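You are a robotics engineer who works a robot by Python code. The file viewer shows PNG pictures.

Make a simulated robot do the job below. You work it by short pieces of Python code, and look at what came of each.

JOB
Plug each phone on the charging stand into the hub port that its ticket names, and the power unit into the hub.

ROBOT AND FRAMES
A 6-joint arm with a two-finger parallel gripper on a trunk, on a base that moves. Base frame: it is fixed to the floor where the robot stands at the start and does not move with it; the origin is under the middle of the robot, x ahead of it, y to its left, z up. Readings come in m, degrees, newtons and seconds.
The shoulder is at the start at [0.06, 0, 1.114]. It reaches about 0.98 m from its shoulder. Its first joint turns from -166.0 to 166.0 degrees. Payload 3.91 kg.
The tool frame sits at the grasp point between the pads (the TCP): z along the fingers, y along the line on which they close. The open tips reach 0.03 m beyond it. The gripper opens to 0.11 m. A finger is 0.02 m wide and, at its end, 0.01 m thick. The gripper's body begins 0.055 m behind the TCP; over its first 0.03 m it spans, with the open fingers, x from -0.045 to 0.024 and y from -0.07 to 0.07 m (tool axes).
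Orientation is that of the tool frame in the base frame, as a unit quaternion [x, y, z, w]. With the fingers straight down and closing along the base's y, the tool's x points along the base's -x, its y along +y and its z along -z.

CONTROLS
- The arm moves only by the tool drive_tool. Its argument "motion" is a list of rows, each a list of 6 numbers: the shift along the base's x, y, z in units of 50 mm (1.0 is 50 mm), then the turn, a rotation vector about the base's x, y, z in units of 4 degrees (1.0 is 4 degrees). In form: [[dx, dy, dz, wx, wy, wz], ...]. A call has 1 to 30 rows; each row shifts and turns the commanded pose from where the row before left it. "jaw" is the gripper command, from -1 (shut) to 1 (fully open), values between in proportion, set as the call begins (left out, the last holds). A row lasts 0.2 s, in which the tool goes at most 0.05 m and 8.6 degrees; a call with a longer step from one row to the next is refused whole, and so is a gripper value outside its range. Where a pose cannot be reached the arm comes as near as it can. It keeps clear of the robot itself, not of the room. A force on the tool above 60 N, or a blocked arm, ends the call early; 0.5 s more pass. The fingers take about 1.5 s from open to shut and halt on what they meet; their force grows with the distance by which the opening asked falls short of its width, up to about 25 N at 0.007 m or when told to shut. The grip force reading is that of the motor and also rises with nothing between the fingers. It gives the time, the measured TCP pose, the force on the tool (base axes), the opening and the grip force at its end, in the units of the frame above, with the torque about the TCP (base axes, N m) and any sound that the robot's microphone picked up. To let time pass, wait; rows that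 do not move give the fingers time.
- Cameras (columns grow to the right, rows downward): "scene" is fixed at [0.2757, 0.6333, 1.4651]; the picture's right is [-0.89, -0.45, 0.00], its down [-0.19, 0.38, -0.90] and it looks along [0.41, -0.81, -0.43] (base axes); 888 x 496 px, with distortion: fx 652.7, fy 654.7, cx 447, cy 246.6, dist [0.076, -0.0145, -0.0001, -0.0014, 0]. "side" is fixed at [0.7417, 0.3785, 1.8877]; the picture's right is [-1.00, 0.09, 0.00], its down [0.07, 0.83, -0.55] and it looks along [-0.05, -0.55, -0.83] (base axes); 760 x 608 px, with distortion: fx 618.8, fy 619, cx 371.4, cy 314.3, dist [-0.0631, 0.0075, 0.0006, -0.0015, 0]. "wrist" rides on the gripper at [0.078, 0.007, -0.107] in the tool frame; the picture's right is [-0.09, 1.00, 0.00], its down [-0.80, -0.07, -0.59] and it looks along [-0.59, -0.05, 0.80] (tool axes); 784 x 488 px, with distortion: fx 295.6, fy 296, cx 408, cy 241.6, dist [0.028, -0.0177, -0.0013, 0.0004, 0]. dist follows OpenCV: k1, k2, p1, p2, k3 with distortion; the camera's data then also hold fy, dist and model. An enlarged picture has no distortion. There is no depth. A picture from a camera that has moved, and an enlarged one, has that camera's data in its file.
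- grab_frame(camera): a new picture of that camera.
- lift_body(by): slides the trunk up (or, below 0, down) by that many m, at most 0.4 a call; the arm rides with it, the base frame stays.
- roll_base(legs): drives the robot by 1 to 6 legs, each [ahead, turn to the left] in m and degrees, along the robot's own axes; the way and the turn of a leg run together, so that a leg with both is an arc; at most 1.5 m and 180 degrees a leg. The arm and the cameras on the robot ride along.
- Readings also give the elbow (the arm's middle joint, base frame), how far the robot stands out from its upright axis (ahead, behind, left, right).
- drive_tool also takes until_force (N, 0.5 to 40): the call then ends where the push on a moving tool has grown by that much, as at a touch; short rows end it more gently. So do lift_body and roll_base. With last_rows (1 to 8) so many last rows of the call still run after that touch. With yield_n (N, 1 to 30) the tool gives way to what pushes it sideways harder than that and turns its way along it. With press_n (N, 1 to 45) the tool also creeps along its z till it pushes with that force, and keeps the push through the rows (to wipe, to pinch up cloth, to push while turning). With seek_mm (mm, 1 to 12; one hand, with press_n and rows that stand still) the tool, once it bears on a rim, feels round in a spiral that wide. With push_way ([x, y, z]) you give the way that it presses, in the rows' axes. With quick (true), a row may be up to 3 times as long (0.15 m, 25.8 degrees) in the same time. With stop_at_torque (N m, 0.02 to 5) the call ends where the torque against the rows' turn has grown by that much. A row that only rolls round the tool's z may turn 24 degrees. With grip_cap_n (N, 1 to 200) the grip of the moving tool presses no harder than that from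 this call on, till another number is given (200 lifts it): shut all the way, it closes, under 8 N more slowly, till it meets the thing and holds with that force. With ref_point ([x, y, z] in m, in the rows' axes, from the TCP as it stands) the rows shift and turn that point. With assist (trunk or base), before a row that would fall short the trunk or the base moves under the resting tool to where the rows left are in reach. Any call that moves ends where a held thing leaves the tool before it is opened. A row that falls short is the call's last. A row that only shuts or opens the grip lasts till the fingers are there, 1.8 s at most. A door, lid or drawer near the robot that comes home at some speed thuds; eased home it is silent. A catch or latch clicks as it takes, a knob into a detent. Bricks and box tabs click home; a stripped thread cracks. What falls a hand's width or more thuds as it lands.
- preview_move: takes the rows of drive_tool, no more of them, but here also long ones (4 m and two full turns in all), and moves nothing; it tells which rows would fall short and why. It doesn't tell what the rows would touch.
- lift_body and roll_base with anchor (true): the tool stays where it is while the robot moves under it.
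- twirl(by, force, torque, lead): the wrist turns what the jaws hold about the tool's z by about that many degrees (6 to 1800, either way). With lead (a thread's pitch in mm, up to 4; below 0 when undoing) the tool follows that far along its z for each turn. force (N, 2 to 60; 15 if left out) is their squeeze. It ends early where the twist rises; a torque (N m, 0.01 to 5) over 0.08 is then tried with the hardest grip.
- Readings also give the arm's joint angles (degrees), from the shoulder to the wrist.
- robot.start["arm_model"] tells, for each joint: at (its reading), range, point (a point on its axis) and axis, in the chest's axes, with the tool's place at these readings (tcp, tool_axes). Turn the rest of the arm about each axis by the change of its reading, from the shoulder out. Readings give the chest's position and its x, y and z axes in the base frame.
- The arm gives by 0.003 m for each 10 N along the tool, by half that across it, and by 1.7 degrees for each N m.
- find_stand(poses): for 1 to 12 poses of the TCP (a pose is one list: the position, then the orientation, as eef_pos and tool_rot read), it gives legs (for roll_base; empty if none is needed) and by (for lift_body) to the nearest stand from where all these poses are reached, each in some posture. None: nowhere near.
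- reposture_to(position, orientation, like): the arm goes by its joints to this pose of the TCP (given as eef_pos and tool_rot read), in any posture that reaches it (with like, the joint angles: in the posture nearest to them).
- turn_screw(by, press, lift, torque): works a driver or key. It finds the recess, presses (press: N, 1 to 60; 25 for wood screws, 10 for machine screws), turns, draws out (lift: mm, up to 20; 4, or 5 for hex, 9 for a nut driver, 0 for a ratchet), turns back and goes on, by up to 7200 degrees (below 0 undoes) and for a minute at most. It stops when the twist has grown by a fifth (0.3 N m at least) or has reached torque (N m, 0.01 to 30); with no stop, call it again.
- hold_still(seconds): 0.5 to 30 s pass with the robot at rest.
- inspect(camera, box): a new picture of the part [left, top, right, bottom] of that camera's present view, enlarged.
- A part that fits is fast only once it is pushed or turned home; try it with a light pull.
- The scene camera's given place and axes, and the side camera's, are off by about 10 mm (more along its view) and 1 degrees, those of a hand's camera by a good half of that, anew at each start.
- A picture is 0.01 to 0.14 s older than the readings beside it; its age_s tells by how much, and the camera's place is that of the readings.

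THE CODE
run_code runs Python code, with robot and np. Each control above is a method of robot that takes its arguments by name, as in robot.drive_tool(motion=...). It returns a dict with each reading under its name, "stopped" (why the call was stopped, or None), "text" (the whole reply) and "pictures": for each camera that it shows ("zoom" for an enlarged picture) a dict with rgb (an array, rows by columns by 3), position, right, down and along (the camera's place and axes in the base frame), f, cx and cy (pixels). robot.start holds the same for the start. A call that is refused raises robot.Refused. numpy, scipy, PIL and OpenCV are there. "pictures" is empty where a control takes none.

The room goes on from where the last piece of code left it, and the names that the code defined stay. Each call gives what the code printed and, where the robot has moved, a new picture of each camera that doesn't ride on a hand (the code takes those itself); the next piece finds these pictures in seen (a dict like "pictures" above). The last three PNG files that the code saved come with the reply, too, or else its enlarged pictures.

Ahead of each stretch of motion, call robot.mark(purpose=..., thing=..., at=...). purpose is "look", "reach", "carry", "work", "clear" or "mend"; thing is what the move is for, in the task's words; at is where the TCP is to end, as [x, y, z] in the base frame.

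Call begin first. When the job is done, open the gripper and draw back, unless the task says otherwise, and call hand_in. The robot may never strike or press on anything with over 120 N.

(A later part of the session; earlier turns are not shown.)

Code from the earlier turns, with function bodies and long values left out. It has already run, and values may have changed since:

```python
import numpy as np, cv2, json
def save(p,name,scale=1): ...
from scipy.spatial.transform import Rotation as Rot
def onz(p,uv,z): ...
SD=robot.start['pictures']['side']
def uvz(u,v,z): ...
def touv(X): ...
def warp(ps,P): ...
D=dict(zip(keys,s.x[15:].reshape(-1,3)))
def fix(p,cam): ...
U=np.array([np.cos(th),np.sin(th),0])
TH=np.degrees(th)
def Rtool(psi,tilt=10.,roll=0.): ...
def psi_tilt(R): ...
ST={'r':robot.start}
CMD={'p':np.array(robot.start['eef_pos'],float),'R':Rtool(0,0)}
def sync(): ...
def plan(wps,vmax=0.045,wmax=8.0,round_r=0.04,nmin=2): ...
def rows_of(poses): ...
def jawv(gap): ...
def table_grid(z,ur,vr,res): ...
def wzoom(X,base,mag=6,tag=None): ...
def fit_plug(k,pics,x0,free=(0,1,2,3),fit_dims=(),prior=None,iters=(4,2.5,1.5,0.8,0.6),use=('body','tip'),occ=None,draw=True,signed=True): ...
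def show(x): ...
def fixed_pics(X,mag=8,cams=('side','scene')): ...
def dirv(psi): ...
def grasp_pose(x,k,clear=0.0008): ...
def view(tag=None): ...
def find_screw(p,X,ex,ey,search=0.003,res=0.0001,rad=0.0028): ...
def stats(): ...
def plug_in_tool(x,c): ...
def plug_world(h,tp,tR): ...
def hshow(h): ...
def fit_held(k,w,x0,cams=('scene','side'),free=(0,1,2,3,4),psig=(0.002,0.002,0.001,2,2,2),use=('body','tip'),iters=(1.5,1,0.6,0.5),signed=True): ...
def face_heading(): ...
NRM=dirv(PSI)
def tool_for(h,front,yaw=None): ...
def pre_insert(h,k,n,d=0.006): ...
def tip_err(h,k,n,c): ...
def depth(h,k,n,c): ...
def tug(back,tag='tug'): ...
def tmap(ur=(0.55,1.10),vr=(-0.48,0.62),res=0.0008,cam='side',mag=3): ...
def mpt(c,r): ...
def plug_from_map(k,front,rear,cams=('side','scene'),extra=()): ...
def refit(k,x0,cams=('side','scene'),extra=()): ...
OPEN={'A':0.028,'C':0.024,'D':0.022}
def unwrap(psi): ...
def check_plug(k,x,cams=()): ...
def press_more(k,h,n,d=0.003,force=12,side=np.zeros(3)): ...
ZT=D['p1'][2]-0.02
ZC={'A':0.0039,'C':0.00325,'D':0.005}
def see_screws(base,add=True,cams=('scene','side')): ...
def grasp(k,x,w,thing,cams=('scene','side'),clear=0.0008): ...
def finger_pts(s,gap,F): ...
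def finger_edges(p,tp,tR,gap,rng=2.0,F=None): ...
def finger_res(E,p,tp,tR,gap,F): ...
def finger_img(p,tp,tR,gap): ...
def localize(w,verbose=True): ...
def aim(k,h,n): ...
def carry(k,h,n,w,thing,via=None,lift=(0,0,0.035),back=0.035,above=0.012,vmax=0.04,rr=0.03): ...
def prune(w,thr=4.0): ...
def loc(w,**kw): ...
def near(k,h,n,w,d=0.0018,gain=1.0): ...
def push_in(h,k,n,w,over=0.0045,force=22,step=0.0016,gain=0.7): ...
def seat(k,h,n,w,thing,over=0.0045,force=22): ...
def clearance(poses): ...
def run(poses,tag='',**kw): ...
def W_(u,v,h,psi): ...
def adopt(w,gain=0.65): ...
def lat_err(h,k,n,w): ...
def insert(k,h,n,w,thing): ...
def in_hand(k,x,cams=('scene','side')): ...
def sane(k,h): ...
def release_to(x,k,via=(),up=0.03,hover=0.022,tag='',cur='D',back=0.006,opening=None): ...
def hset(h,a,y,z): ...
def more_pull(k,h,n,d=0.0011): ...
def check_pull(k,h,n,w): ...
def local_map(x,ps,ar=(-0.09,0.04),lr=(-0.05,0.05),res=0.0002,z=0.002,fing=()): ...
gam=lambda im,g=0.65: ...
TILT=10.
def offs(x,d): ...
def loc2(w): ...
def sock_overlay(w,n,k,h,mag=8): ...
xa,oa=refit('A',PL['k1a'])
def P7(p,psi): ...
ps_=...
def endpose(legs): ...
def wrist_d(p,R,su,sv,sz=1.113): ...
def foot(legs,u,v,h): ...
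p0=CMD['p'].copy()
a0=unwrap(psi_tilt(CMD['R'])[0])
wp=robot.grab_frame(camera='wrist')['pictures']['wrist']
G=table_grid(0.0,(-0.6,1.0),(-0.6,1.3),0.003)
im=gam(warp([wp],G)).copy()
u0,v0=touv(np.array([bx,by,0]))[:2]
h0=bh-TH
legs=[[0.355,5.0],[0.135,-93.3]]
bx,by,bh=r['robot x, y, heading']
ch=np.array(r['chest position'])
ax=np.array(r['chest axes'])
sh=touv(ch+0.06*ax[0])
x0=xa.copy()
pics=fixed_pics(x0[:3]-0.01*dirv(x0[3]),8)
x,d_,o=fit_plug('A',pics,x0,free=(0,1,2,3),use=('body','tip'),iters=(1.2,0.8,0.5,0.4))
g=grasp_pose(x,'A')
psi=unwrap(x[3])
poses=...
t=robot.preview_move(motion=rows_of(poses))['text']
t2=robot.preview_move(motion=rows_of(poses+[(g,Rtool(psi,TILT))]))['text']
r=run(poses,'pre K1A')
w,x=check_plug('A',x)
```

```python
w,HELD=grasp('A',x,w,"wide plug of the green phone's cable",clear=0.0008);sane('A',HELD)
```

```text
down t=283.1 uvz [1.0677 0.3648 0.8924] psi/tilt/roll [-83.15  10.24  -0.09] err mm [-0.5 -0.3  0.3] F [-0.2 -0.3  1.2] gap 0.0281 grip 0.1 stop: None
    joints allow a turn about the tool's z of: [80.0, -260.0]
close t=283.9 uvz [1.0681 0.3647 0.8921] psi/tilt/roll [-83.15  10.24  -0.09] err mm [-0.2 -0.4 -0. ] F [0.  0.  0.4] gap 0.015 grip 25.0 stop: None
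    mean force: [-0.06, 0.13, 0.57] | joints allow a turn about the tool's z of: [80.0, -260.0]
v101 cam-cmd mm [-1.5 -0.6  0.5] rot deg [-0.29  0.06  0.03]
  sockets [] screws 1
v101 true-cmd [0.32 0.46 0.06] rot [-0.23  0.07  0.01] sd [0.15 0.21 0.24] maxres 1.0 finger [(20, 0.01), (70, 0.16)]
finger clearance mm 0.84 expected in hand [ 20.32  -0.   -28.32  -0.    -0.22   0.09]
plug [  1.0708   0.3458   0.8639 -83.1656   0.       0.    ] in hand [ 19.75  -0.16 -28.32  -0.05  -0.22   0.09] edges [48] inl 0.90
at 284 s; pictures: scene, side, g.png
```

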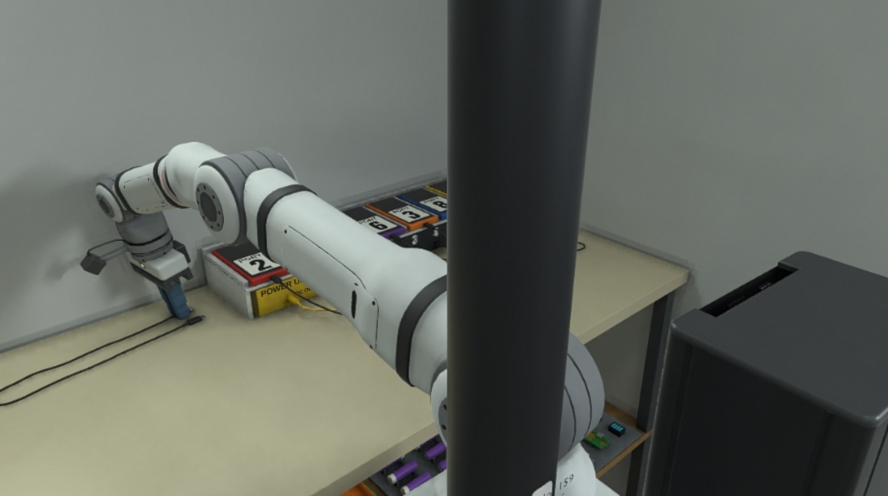

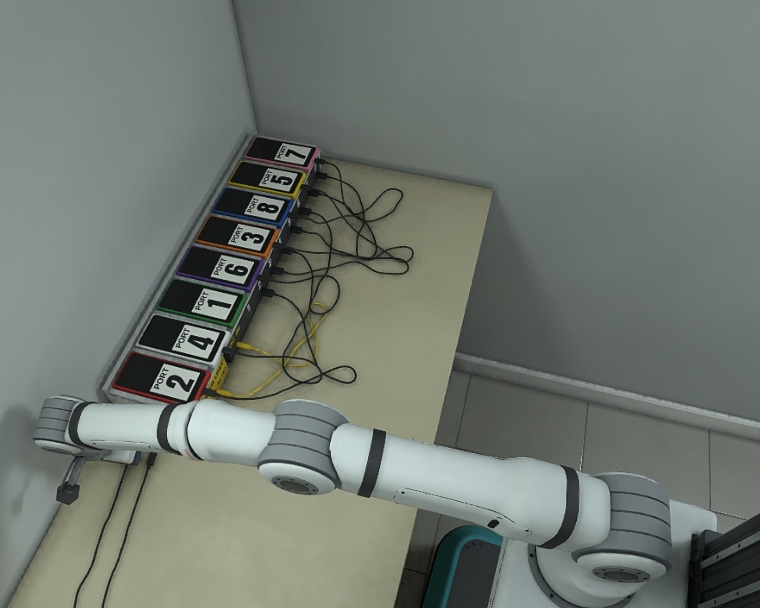

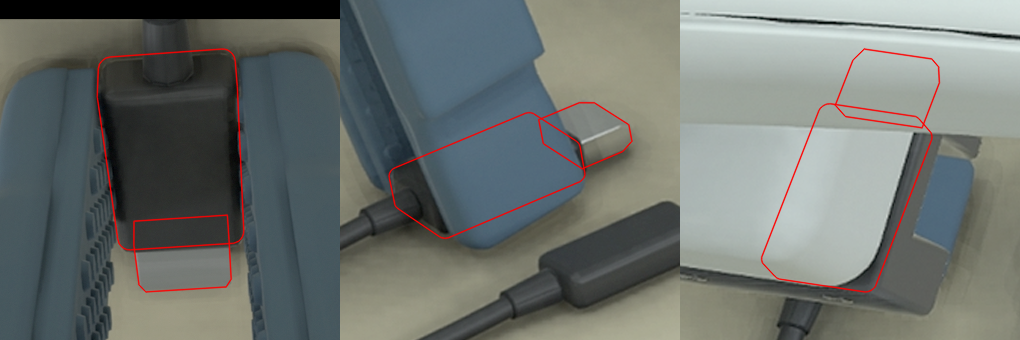

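```python
HELD=hset(HELD,19.55,-0.1,-28.1)
def carry2(k,h,n,w,thing,via,lift,back,above,vmax=0.04,rr=0.04):
    adopt(w);tp,ps,ti,ro=pre_insert(h,k,n,0.007);robot.mark(purpose='carry',thing=thing,at=tp.tolist())
    p0=CMD['p'];a0=unwrap(psi_tilt(CMD['R'])[0])
    P=[p0,p0+uvz(*lift)]+[uvz(v[0],v[1],ZT+v[2]) for v in via]+[tp-NRM*back+[0,0,above],tp]
    L=np.r_[0,np.cumsum(np.linalg.norm(np.diff(P,axis=0),axis=1))];fr=np.interp(L,[0,L[1],L[-2],L[-1]],[0,0.02,1-min(0.1,4/max(abs(ps-a0),1)),1])
    wps=[(P[i],a0+(ps-a0)*fr[i],TILT+(ti-TILT)*fr[i],ro*fr[i]) for i in range(1,len(P))]
    poses=plan(wps,round_r=rr,vmax=vmax);assert len(poses)<=30
    t=robot.preview_move(motion=rows_of(poses))['text']
    if 'every row is in reach' not in t: raise RuntimeError(t)
    r=run(poses,'to '+n)
    w=view();c=loc(w);tip_err(h,k,n,c);sock_overlay(w,n,k,h,8);return w
w=carry2('A',HELD,'p1',w,"wide plug into hub port 1",via=[(0.92,0.35,0.12),(0.84,0.22,0.13),(0.85,0.045,0.115)],lift=(-0.012,0,0.055),back=0.022,above=0.02,vmax=0.035,rr=0.045)
print(lat_err(HELD,'A','p1',w)*1000)
```

```text
clearance {'back_wall': 0.019, 'over_phones': 0.042}
to p1 t=288.3 uvz [0.9331 0.0313 0.905 ] psi/tilt/roll [ 0.1  10.1  -0.33] err mm [ 0.  -1.2 -3.1] F [ 0.1 -0.3 -0.2] gap 0.015 grip 25.2 stop: None
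    joints allow a turn about the tool's z of: [200.0, -140.0]
v102 cam-cmd mm [ 0.1 -0.8 -1.9] rot deg [-0.36  0.16  0.28]
  sockets [] screws 3
v102 true-cmd [-0.54 -1.29 -1.93] rot [-0.3   0.18  0.24] sd [0.17 0.26 0.24] maxres 0.5 finger [(60, 0.14), (70, 0.16)]
tip-socket mm (ahead,left,up) [-7.62 -1.32 -2.01] yaw,pitch,roll [ 0.24 -0.17 -0.3 ]
[-1.32   -2.0135]
at 288 s; pictures: scene, side, a.png
```

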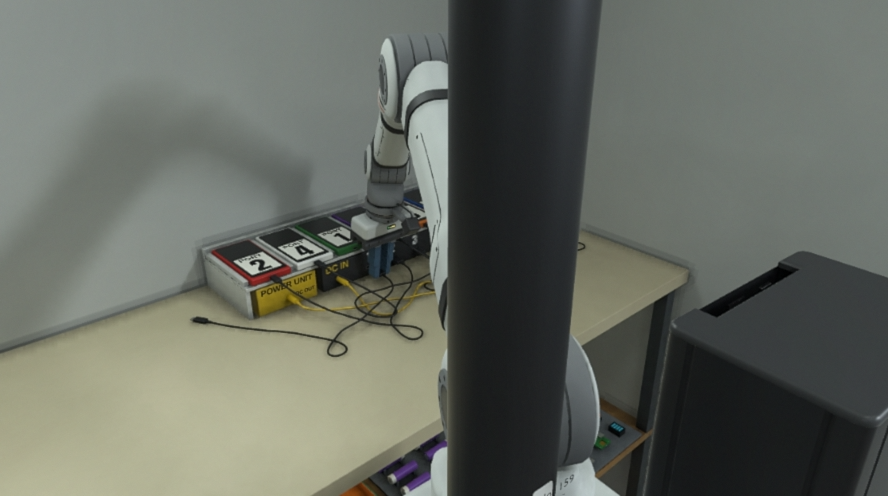

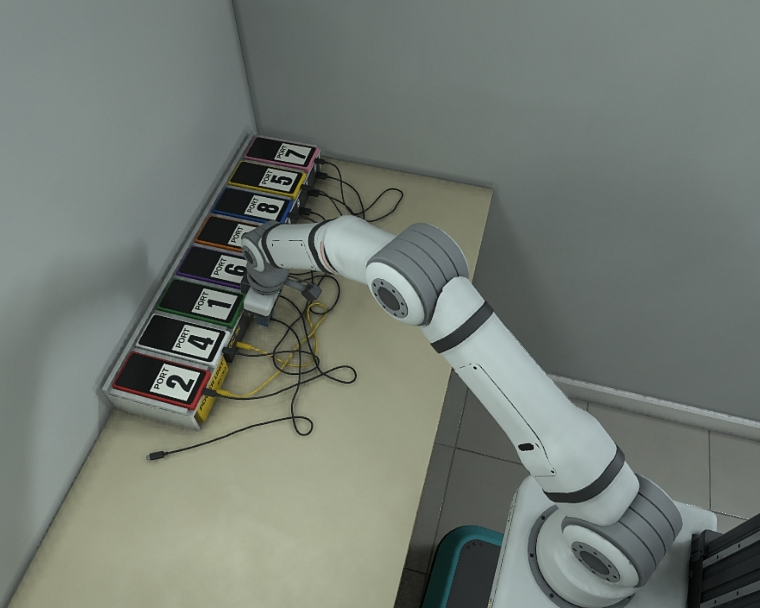

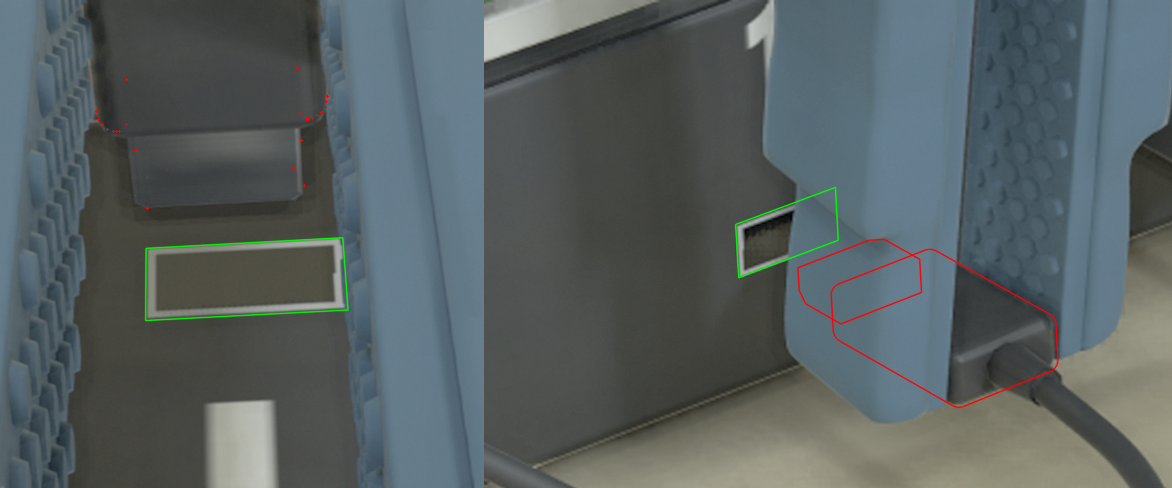

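```python
w,ok=insert('A',HELD,'p1',w,"wide plug into hub port 1");print(ok)
```

```text
near t=288.9 uvz [0.9373 0.0316 0.9076] psi/tilt/roll [-0.26 10.44 -0.23] err mm [-0.7 -0.8 -0.5] F [0.3 0.  0.3] gap 0.015 grip 24.9 stop: None
    joints allow a turn about the tool's z of: [200.0, -140.0]
v103 cam-cmd mm [ 0.3 -2.7 -0.3] rot deg [ 0.09 -0.3  -0.35]
  sockets [] screws 3
v103 true-cmd [-0.62 -0.31  0.51] rot [-0.02 -0.21 -0.25] sd [0.19 0.28 0.24] maxres 0.6 finger [(62, 0.23), (65, 0.11)]
tip-socket mm (ahead,left,up) [-2.52 -0.45  0.61] yaw,pitch,roll [-0.25  0.21 -0.02]
   clearance {'over_phones': 0.028}
push p1 t=291.4 uvz [0.9491 0.0333 0.9078] psi/tilt/roll [-0.58  9.72 -0.11] err mm [-4.7  0.9 -0.3] F [-10.6  -3.4  -0.5] gap 0.015 grip 25.0 stop: None
    joints allow a turn about the tool's z of: [200.0, -140.0] | heard: snap
v104 cam-cmd mm [-3.9  0.2 -0.2] rot deg [-0.08  0.66 -0.44]
  sockets [] screws 3
v104 true-cmd [-4.84  0.56  0.22] rot [-0.05  0.61 -0.45] sd [0.18 0.27 0.23] maxres 0.5 finger [(65, 0.2), (59, 0.12)]
body front to face mm -0.64 snap True
tug t=292.3 uvz [0.9488 0.0333 0.9075] psi/tilt/roll [-0.48 10.44 -0.21] err mm [ 2.   0.9 -0.6] F [ 1.8 -2.4 -1.5] gap 0.015 grip 25.1 stop: None
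    mean force: [0.5, -3.23, -1.91] | joints allow a turn about the tool's z of: [200.0, -140.0]
v105 cam-cmd mm [ 2.6 -0.5 -0. ] rot deg [-0.   -0.21 -0.33]
  sockets [] screws 3
v105 true-cmd [ 1.75  0.56 -0.01] rot [-0.07 -0.18 -0.35] sd [0.17 0.26 0.23] maxres 0.5 finger [(65, 0.19), (59, 0.16)]
depth before/after pull mm -0.64 -0.71
True
at 292 s; pictures: scene, side, s.png
```

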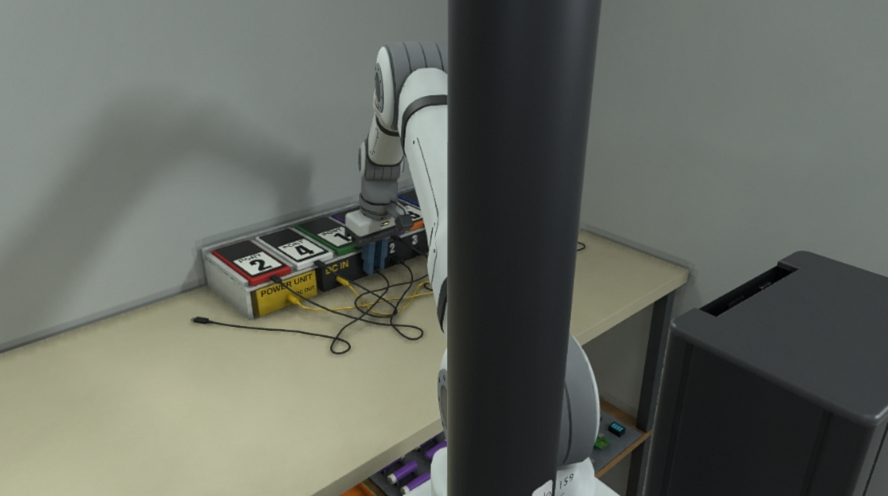

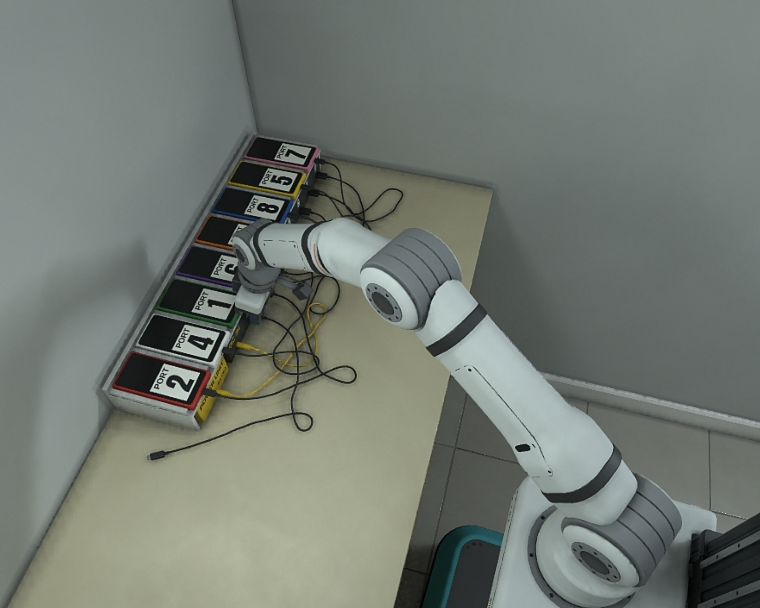

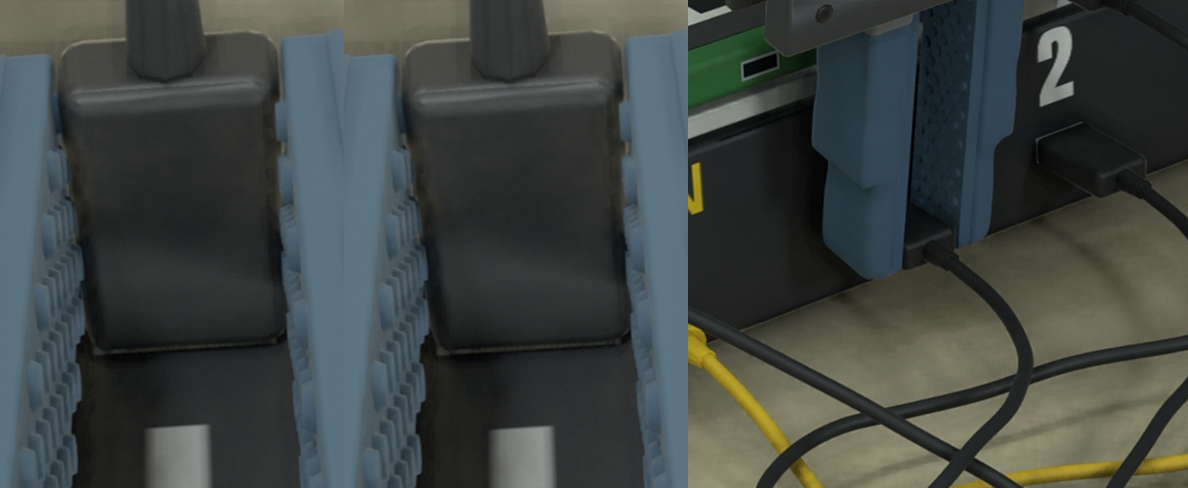

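```python
m=tmap((0.70,1.15),(-0.08,0.48),res=0.0005)
save(gam(m),'m.png')
Bs=fix(SD,'side')
def onz_px(B,px,z):
    return onz(B,px,z)
```

```text
at 292 s; pictures: m.png
```

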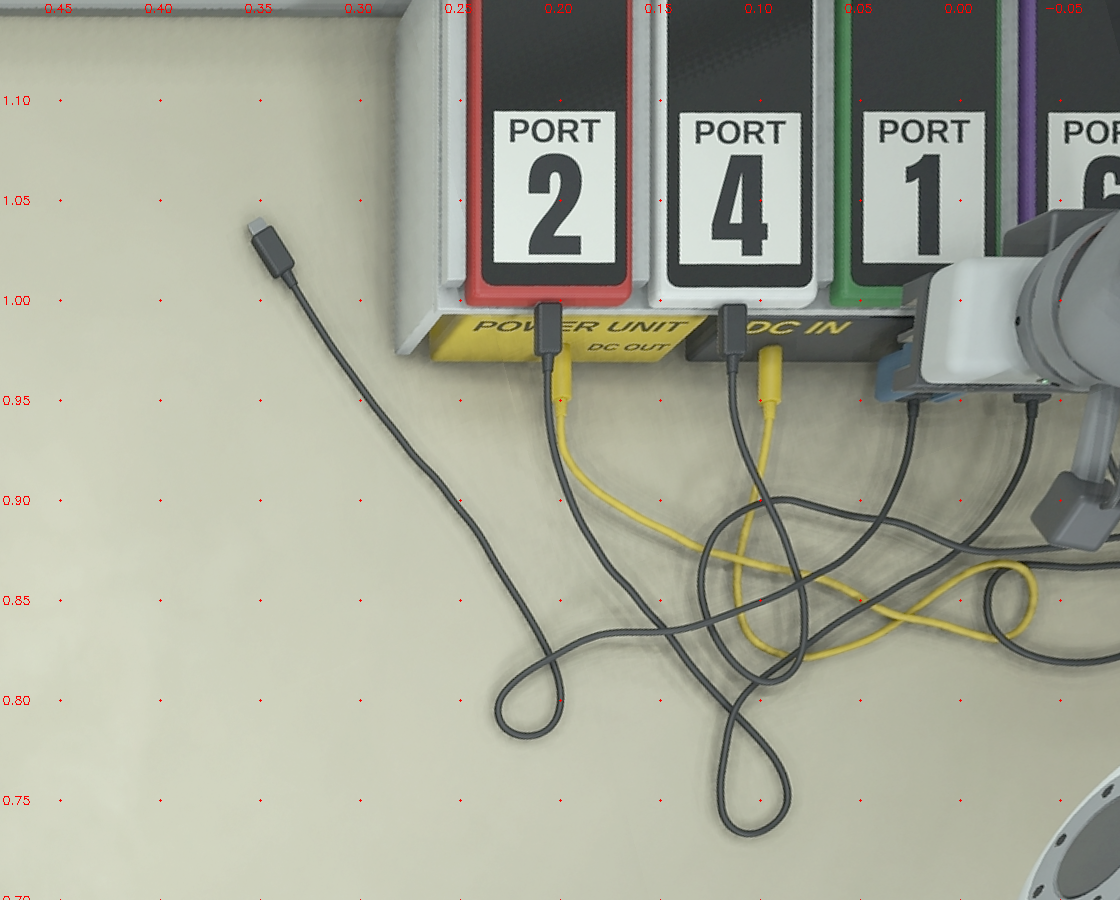

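```python
x,o=plug_from_map('C',(261,231),(283,270));ims=[o['img']]
pics=fixed_pics(x[:3]-0.01*dirv(x[3]),10)
xx,d_,o=fit_plug('C',pics,x.copy(),free=(0,1,2,3,4,5),use=('body','tip'),iters=(1.2,0.8,0.5,0.4));print(show(xx),o['info']);ims.append(o['img'])
save(np.vstack(ims),'f.png')
g=grasp_pose(x,'C');psi=unwrap(x[3]);print(touv(g),psi-TH,clearance([(g,Rtool(psi,TILT))]))
p0=CMD['p'].copy();a0=unwrap(psi_tilt(CMD['R'])[0])
VIA=[W_(0.935,0.07,0.145,3),W_(0.985,0.315,0.135,26)]
wps=[(p0+[0,0,0.05]-NRM*0.006,a0,TILT)]+VIA+[(g+[0,0,0.04],psi,TILT),(g+[0,0,0.022],psi,TILT)]
poses=plan(wps,round_r=0.025);print(len(poses),clearance(poses));print(robot.preview_move(motion=rows_of(poses)[:30])['text'])
print(np.round([np.r_[touv(p_+R_@[0,0,0.03])-[0,0,ZT]] for p_,R_ in poses],3))
```

```text
plug [ 1.0339  0.35    0.8638 31.9717  0.      0.    ] edges [91, 78] inl 0.90
[ 1.0342  0.3499  0.8632 31.9152  0.1504 -9.7278] edges [123, 108] inl 0.89
[1.0179 0.3399 0.8921] 31.971658677068092 {'right_wall': np.float64(0.7), 'back_wall': np.float64(0.085), 'over_phones': np.float64(0.004)}
12 {'right_wall': np.float64(0.422), 'back_wall': np.float64(0.085), 'over_phones': np.float64(0.026)}
every row is in reach
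[[0.951 0.032 0.029]
 [0.947 0.035 0.062]
 [0.942 0.058 0.099]
 [0.946 0.098 0.114]
 [0.955 0.141 0.113]
 [0.963 0.185 0.111]
 [0.972 0.229 0.109]
 [0.981 0.273 0.107]
 [0.992 0.314 0.1  ]
 [1.011 0.334 0.065]
 [1.022 0.343 0.036]
 [1.022 0.343 0.025]]
at 292 s; pictures: scene, side, f.png
```

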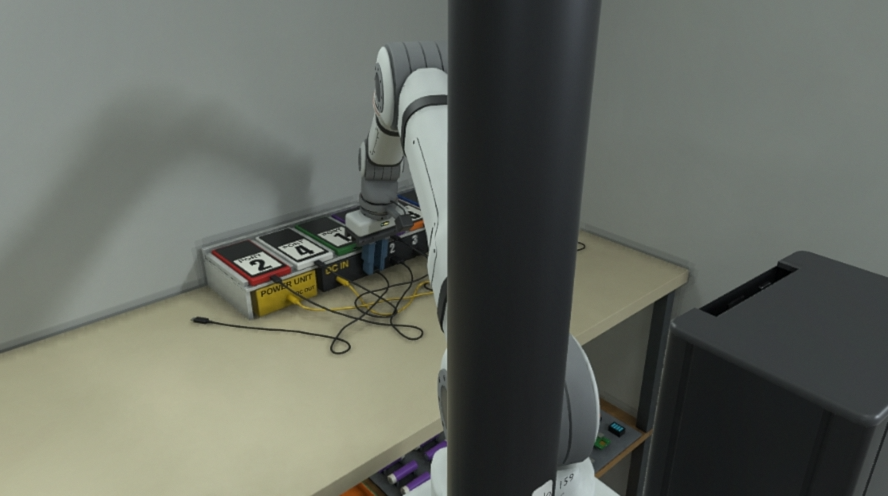

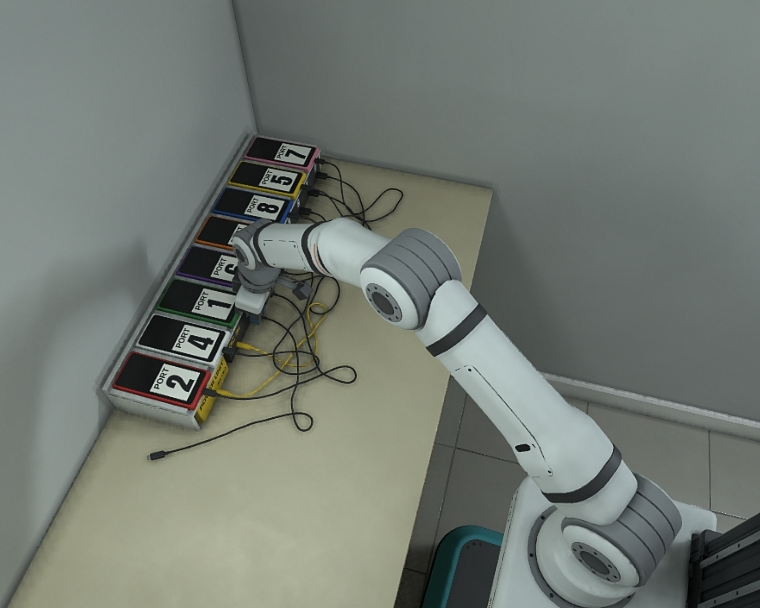

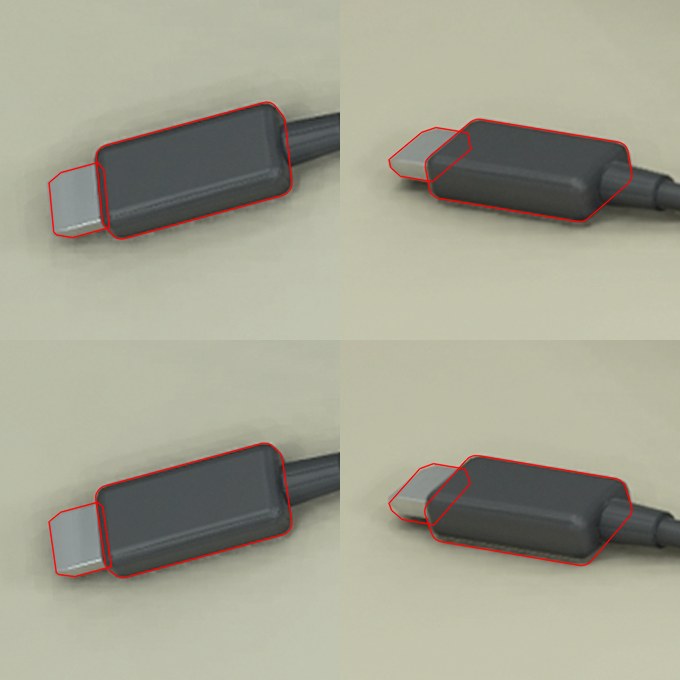

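```python
r=release_to(x,'C',tag="small plug of the green phone's cable",cur='A',up=0.05,via=VIA)
w,x=check_plug('C',x)
```

```text
open t=293.1 uvz [0.9486 0.0339 0.908 ] psi/tilt/roll [-0.45 10.02  0.17] err mm [ 1.8  1.5 -0.1] F [-0.1 -0.8  0.4] gap 0.0283 grip 0.0 stop: None
    mean force: [0.32, -1.26, -1.05] | joints allow a turn about the tool's z of: [200.0, -140.0]
   clearance {'over_phones': 0.026}
pre small plug of the green phone's cable t=296.0 uvz [1.0181 0.3425 0.9142] psi/tilt/roll [31.81 10.06  0.34] err mm [0.3 2.6 0.1] F [-0.1 -0.5  0.2] gap 0.0242 grip 0.0 stop: None
    joints allow a turn about the tool's z of: [210.0, -130.0]
v106 cam-cmd mm [0.7 2.4 1.1] rot deg [ 0.27  0.   -0.21]
  sockets [] screws 4
v106 true-cmd [1.05 2.01 0.57] rot [ 0.26  0.12 -0.19] sd [0.23 0.17 0.22] maxres 0.7 finger [(40, 0.15), (91, 0.2)]
was [ 1.0339  0.35    0.8638 31.9717  0.      0.    ] 
now [ 1.0341  0.3498  0.8638 31.7964  0.      0.    ] edges [84] inl 0.93
at 296 s; pictures: scene, side, a.png
```

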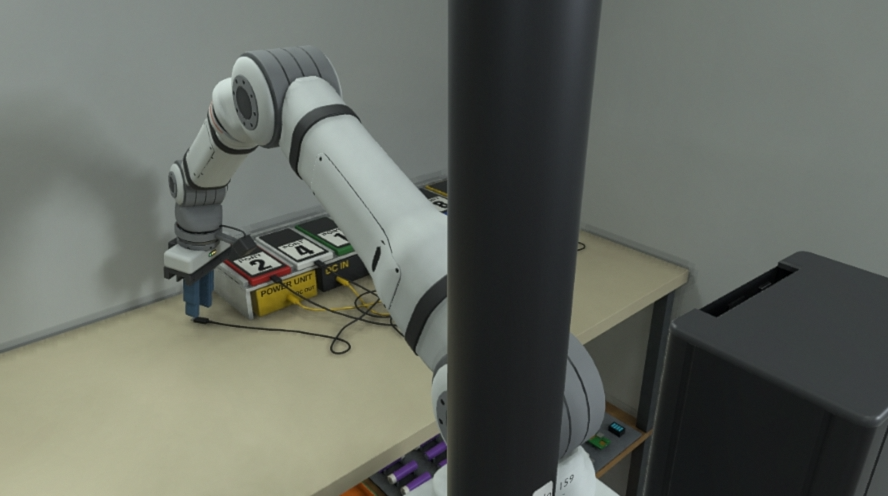

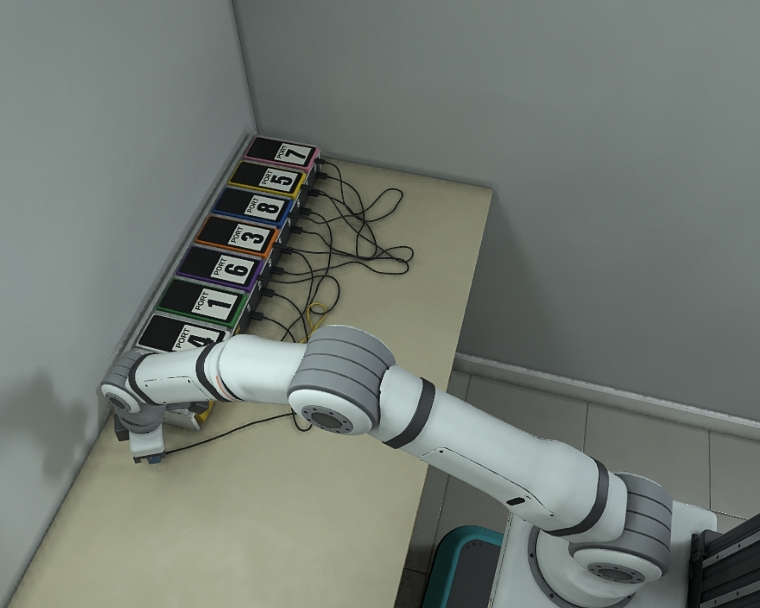

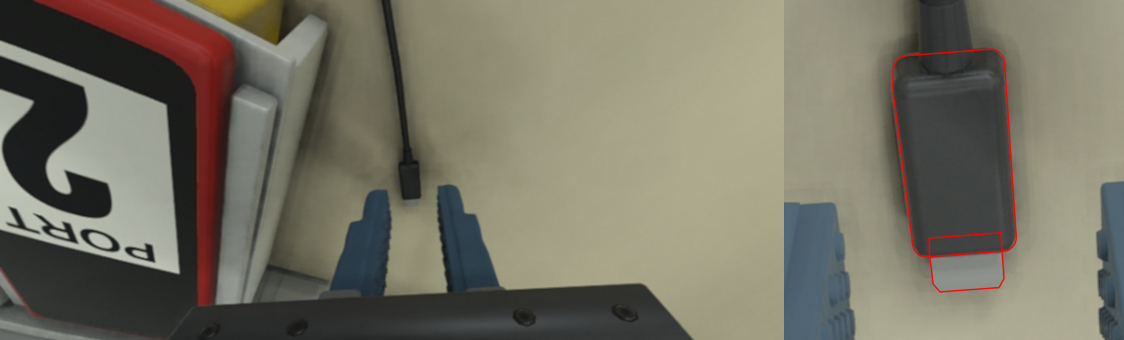

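```python
w,HELD=grasp('C',x,w,"small plug of the green phone's cable",clear=0.0009);sane('C',HELD)
```

```text
down t=297.6 uvz [1.0181 0.3393 0.8914] psi/tilt/roll [31.81 10.06  0.34] err mm [ 0.  -0.6 -0.8] F [ 0.3 -0.2 -0.1] gap 0.0242 grip 0.0 stop: None
    joints allow a turn about the tool's z of: [210.0, -130.0]
close t=298.8 uvz [1.0184 0.3394 0.8912] psi/tilt/roll [31.8  10.05  0.23] err mm [ 0.3 -0.5 -1. ] F [0.2 0.4 1.5] gap 0.0108 grip 24.8 stop: None
    mean force: [0.04, -0.39, 0.38] | joints allow a turn about the tool's z of: [210.0, -130.0]
v107 cam-cmd mm [ 0.9 -0.2 -0.3] rot deg [ 0.32  0.03 -0.11]
  sockets [] screws 4
v107 true-cmd [ 1.16  0.18 -0.36] rot [ 0.25  0.1  -0.05] sd [0.25 0.15 0.23] maxres 0.5 finger [(16, 0.05), (65, 0.18)]
finger clearance mm 0.53 expected in hand [ 17.8   -0.   -28.58  -0.    -0.05  -0.26]
plug [ 1.0348  0.3498  0.8633 31.7405  0.      0.    ] in hand [ 18.29  -0.04 -28.58  -0.    -0.05  -0.26] edges [35] inl 0.83
at 299 s; pictures: scene, side, g.png
```

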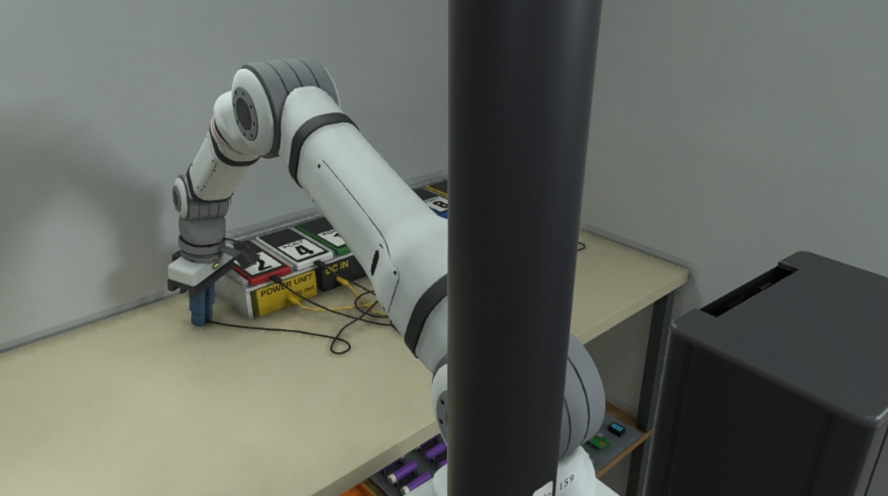

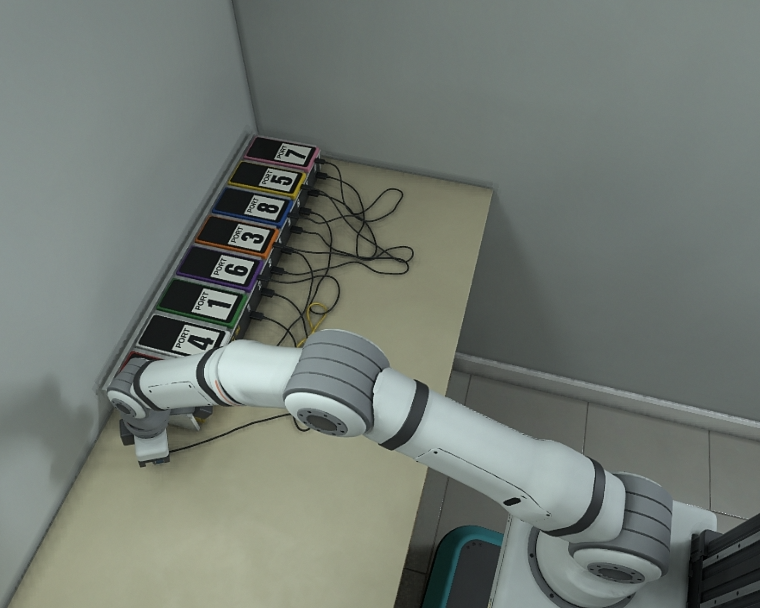

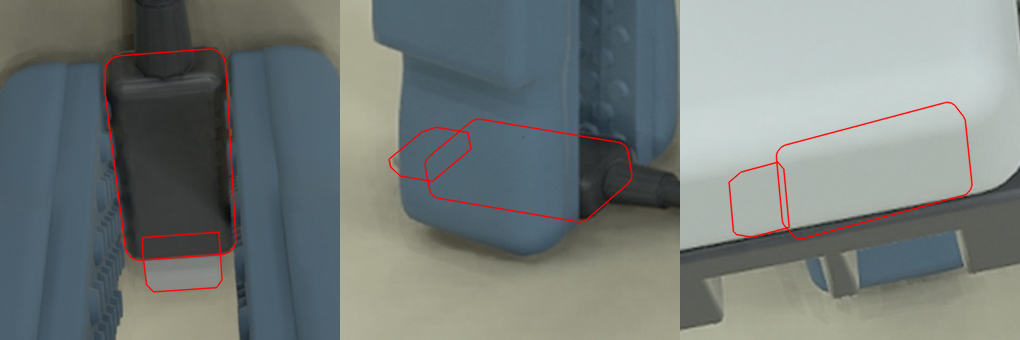

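```python
HELD=hset(HELD,18.0,-0.04,-28.3)
w=carry2('C',HELD,'green',w,"small plug into the green phone",via=[(0.95,0.32,0.14),(0.90,0.20,0.145),(0.892,0.08,0.132)],lift=(-0.006,0.002,0.06),back=0.024,above=0.007,vmax=0.035,rr=0.04)
print(lat_err(HELD,'C','green',w)*1000)
```

```text
clearance {'over_phones': 0.012}
to green t=302.4 uvz [0.9352 0.0594 0.9564] psi/tilt/roll [-0.3  10.18  0.54] err mm [-2.3 -1.8 -0.9] F [ 0.5 -0.7  0.1] gap 0.0108 grip 25.3 stop: None
    joints allow a turn about the tool's z of: [200.0, -140.0]
v108 cam-cmd mm [-2.2 -1.1  0.2] rot deg [ 0.32 -0.07 -0.16]
  sockets [] screws 3
v108 true-cmd [-2.67 -0.75 -1.05] rot [ 0.28 -0.07 -0.16] sd [0.17 0.25 0.26] maxres 0.6 finger [(56, 0.13), (15, 0.08)]
tip-socket mm (ahead,left,up) [-9.63 -0.68 -1.02] yaw,pitch,roll [-0.16  0.07  0.28]
[-0.6834 -1.0218]
at 303 s; pictures: scene, side, a.png
```

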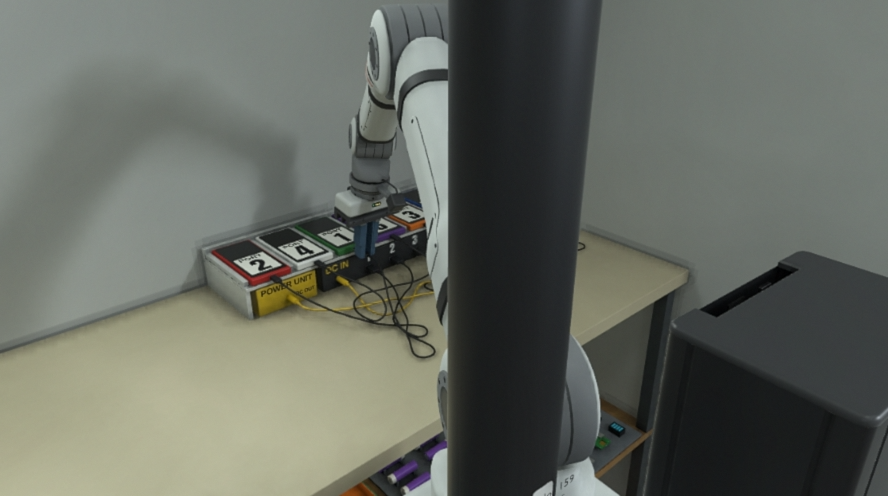

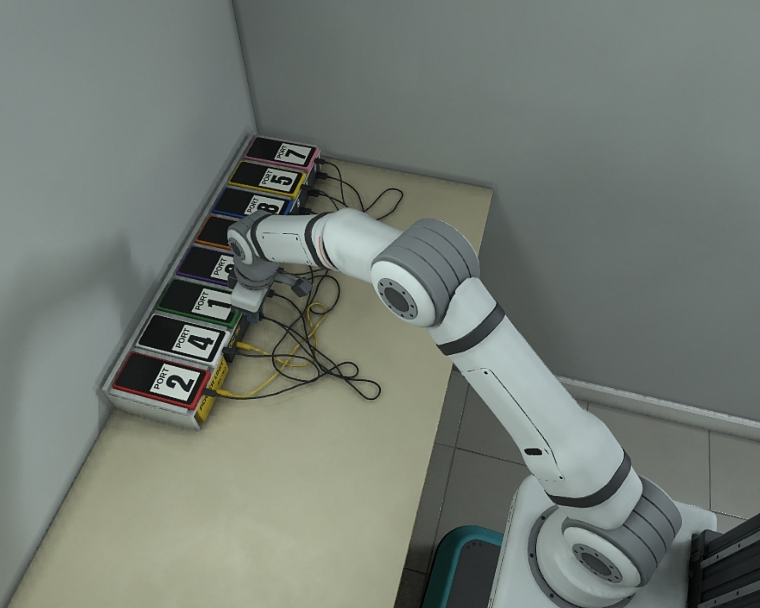

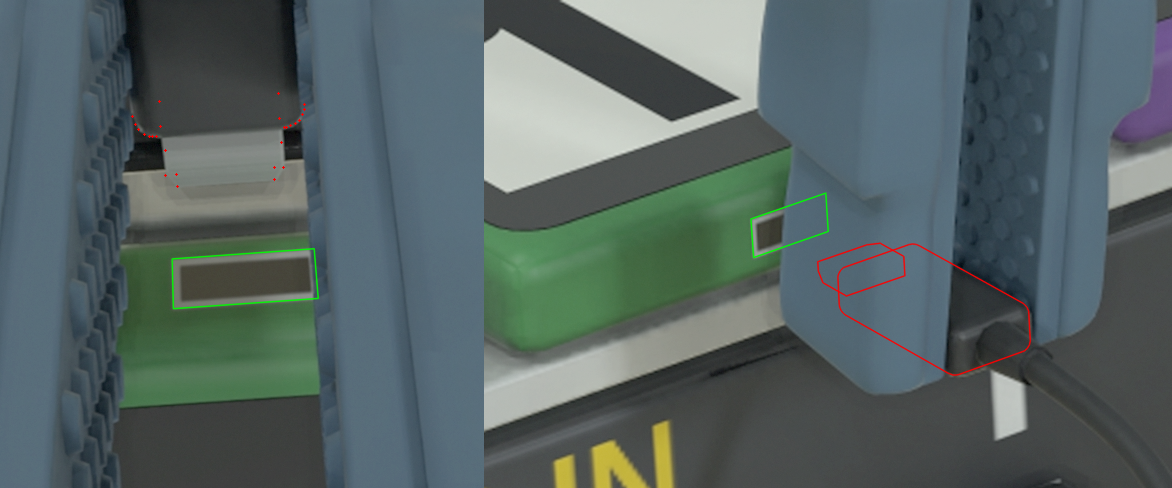

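```python
w,ok=insert('C',HELD,'green',w,"small plug into the green phone");print(ok)
```

```text
clearance {}
push green t=305.0 uvz [0.9531 0.0609 0.9575] psi/tilt/roll [-0.28  9.46  0.64] err mm [-2.5 -0.3  0.2] F [-12.4  -0.7   0.6] gap 0.0108 grip 24.9 stop: None
    joints allow a turn about the tool's z of: [200.0, -140.0] | heard: snap
v109 cam-cmd mm [-4.2 -1.8 -0.4] rot deg [ 0.4   0.68 -0.13]
  sockets [] screws 3
v109 true-cmd [-3.23 -0.14  0.11] rot [ 0.39  0.67 -0.11] sd [0.16 0.26 0.24] maxres 0.6 finger [(43, 0.13), (26, 0.06)]
body front to face mm 0.94 snap True
tug t=305.9 uvz [0.9527 0.0613 0.9573] psi/tilt/roll [-0.28  9.81  0.59] err mm [1.9 0.1 0. ] F [-2.3 -0.5 -1.3] gap 0.0108 grip 24.6 stop: None
    mean force: [-3.21, 0.39, -0.81] | joints allow a turn about the tool's z of: [200.0, -140.0]
v110 cam-cmd mm [ 1.5 -1.1  0.7] rot deg [ 0.41  0.1  -0.32]
  sockets [] screws 3
v110 true-cmd [ 1.29  0.22 -0.03] rot [ 0.37  0.19 -0.21] sd [0.17 0.26 0.24] maxres 0.3 finger [(46, 0.12), (26, 0.06)]
depth before/after pull mm 0.94 0.87
True
at 306 s; pictures: scene, side, s.png
```

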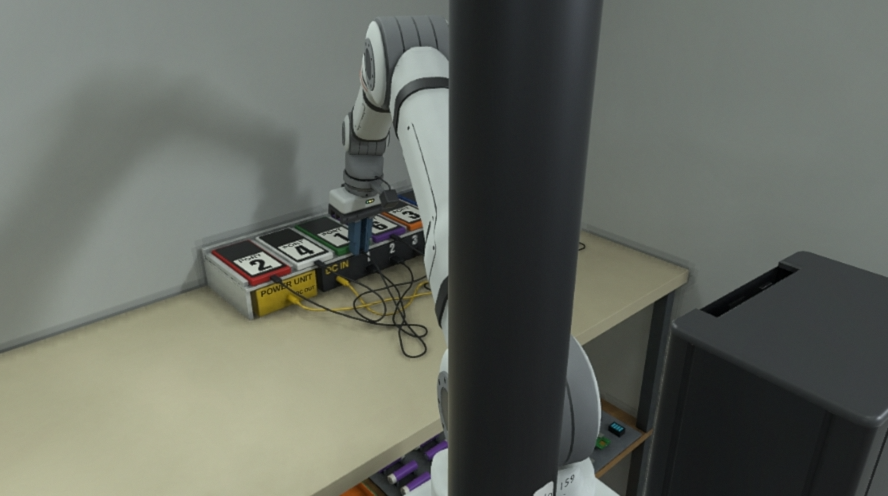

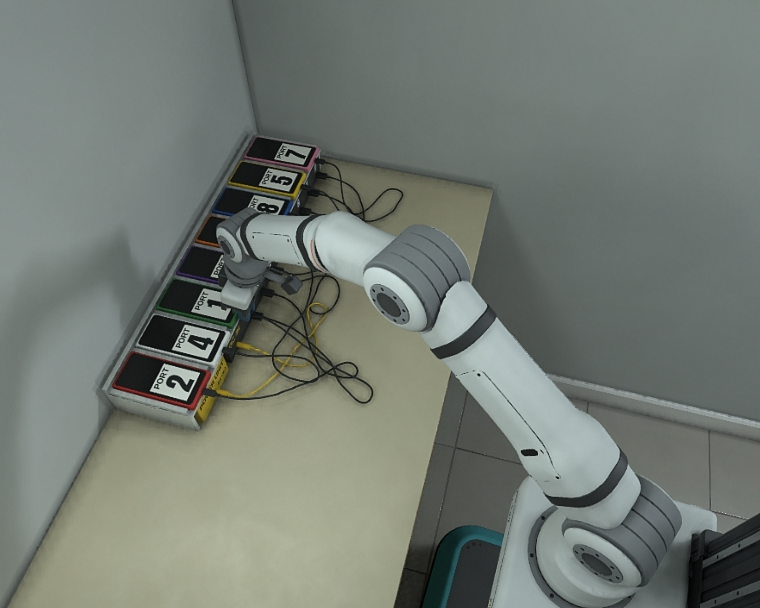

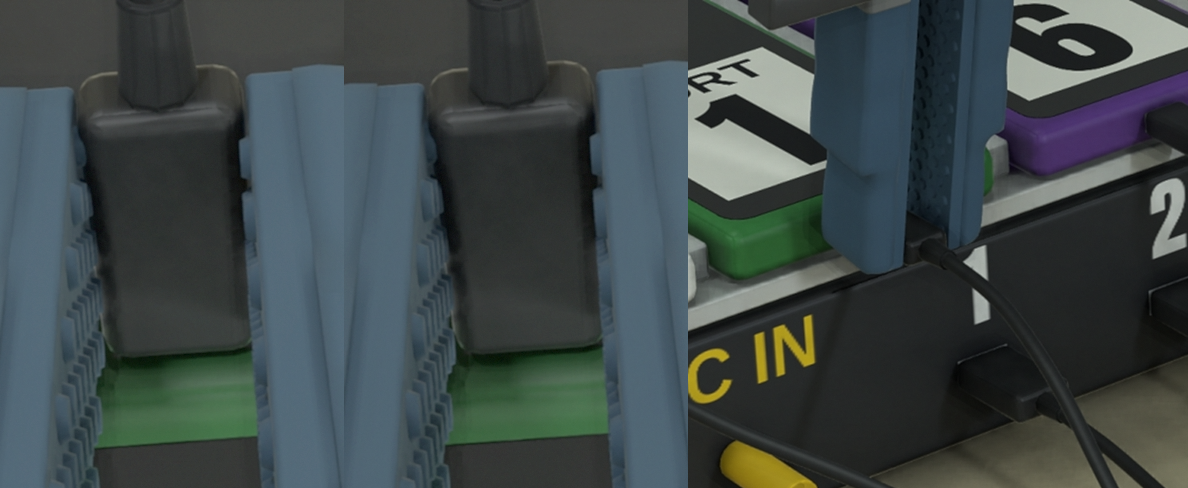

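```python
a_=wzoom(D['green']-0.008*NRM,w,7)['rgb'][:,220:564]
w,ok=more_pull('C',HELD,'green',d=0.0023);print(ok)
b_=wzoom(D['green']-0.008*NRM,w,7)['rgb'][:,220:564]
save(np.hstack([gam(a_),gam(b_)]),'s.png')
```

```text
tug t=306.6 uvz [0.951  0.0611 0.9564] psi/tilt/roll [-0.17 10.17  0.53] err mm [ 2.5 -0.1 -0.9] F [ 1.5  0.5 -0.1] gap 0.0108 grip 25.1 stop: None
    mean force: [0.75, -0.63, 0.03] | joints allow a turn about the tool's z of: [200.0, -140.0]
v111 cam-cmd mm [ 2.  -0.1 -0.4] rot deg [ 0.36 -0.13 -0.17]
  sockets [] screws 3
v111 true-cmd [ 2.54  0.37 -0.12] rot [ 0.32 -0.11 -0.08] sd [0.17 0.27 0.24] maxres 0.4 finger [(49, 0.17), (24, 0.04)]
depth mm -0.03
True
at 307 s; pictures: scene, side, s.png
```

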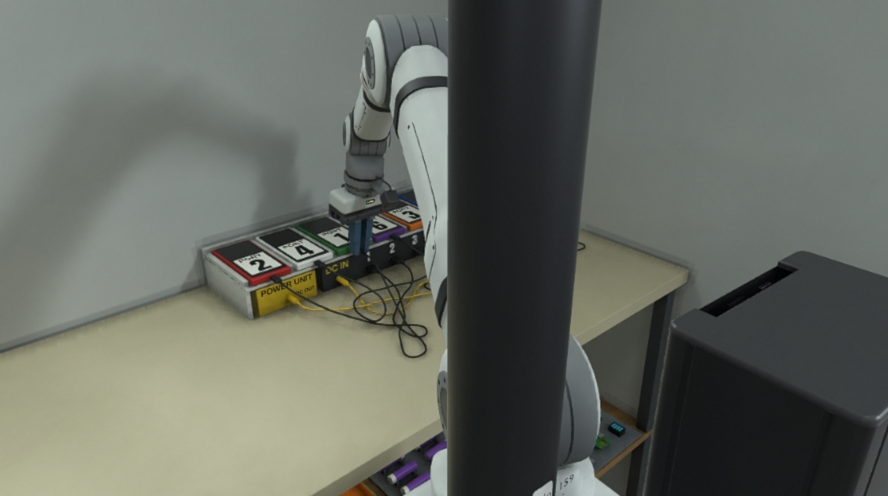

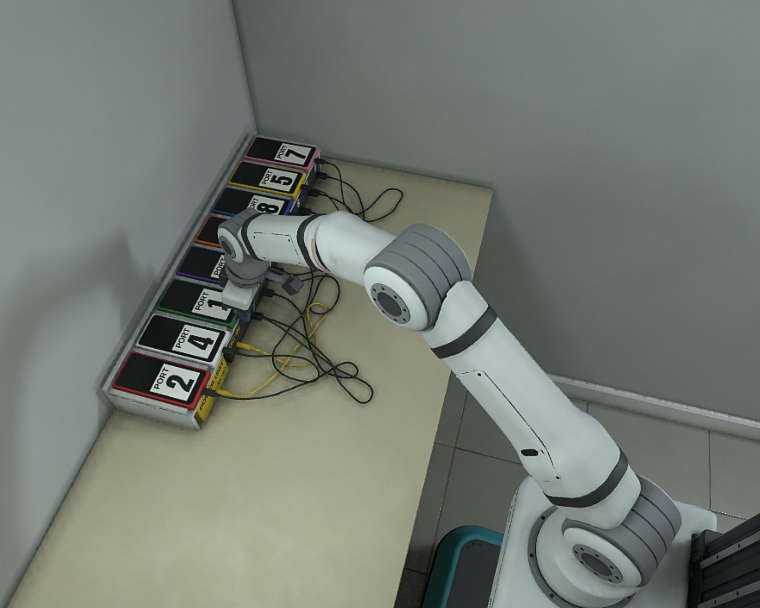

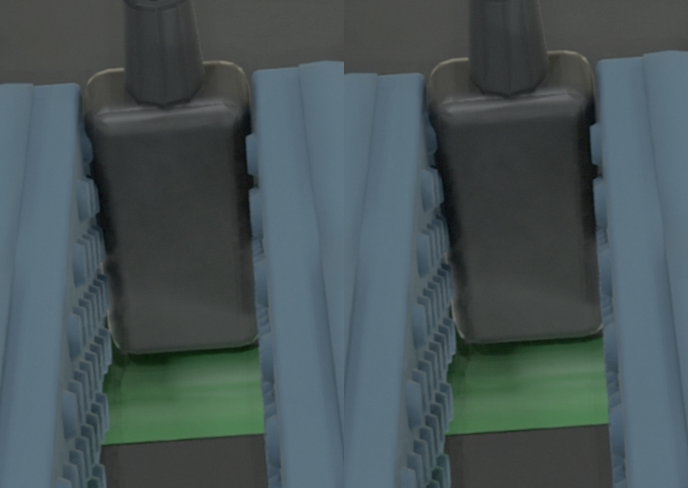

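```python
p0=CMD['p'].copy();a0=unwrap(psi_tilt(CMD['R'])[0])
poses=plan([(p0+[0,0,0.04]-NRM*0.008,a0,TILT),(uvz(0.74,0.33,ZT+0.22),TH,0.0)],round_r=0.03)
t=robot.preview_move(motion=rows_of(poses))['text'];print(len(poses),t);assert 'every row' in t
robot.mark(purpose='clear',thing="plug just seated in the green phone",at=poses[-1][0].tolist())
run([(CMD['p'],CMD['R'])],'open',jaw=jawv(OPEN['C']))
r=run(poses,'draw back',jaw=1.0)
print(r['text'])
m=tmap((0.62,1.16),(-0.47,0.32),res=0.0006,mag=4);save(gam(m),'m.png')
```

```text
11 every row is in reach
open t=307.4 uvz [0.9502 0.0609 0.956 ] psi/tilt/roll [-0.2   9.65  0.2 ] err mm [ 1.7 -0.3 -1.3] F [ 0.5 -0.7 -0.2] gap 0.024 grip 0.0 stop: None
    mean force: [0.71, -0.15, -0.03] | joints allow a turn about the tool's z of: [200.0, -140.0]
   clearance {}
draw back t=310.3 uvz [0.7405 0.3313 1.0794] psi/tilt/roll [-0.02  0.11  0.02] err mm [ 0.5  1.3 -0.6] F [ 0.1  0.  -1.4] gap 0.1097 grip 0.1 stop: None
    joints allow a turn about the tool's z of: [170.0, -170.0]
time: 310.3
eef_pos: [0.8103, 0.0397, 1.0794]
tool_rot: [0.185, 0.983, 0.0, 0.001]
contact_force: [0.1, 0.0, -1.4]
torque: [-0.03, -0.02, -0.01]
finger_gap: 0.1097
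grip_force: 0.1
joint angles: [-1.3, 12.4, 0.0, 118.0, 0.0, 49.4, -2.0]
elbow: [0.5269, 0.1607, 1.497]
joints allow a turn about the tool's z of: [170.0, -170.0]
trunk travel left (down, up): [-0.539, 0.071]
robot x, y, heading: [0.3635, 0.2312, -24.3]
stands out: [0.536, 0.26, 0.263, 0.263]
chest position: [0.3605, 0.2329, 1.1137]
chest axes: [[0.9098, -0.4152, -0.0002], [0.4152, 0.9098, 0.0], [0.0002, -0.0001, 1.0]]
at 310 s; pictures: scene, side, m.png
```

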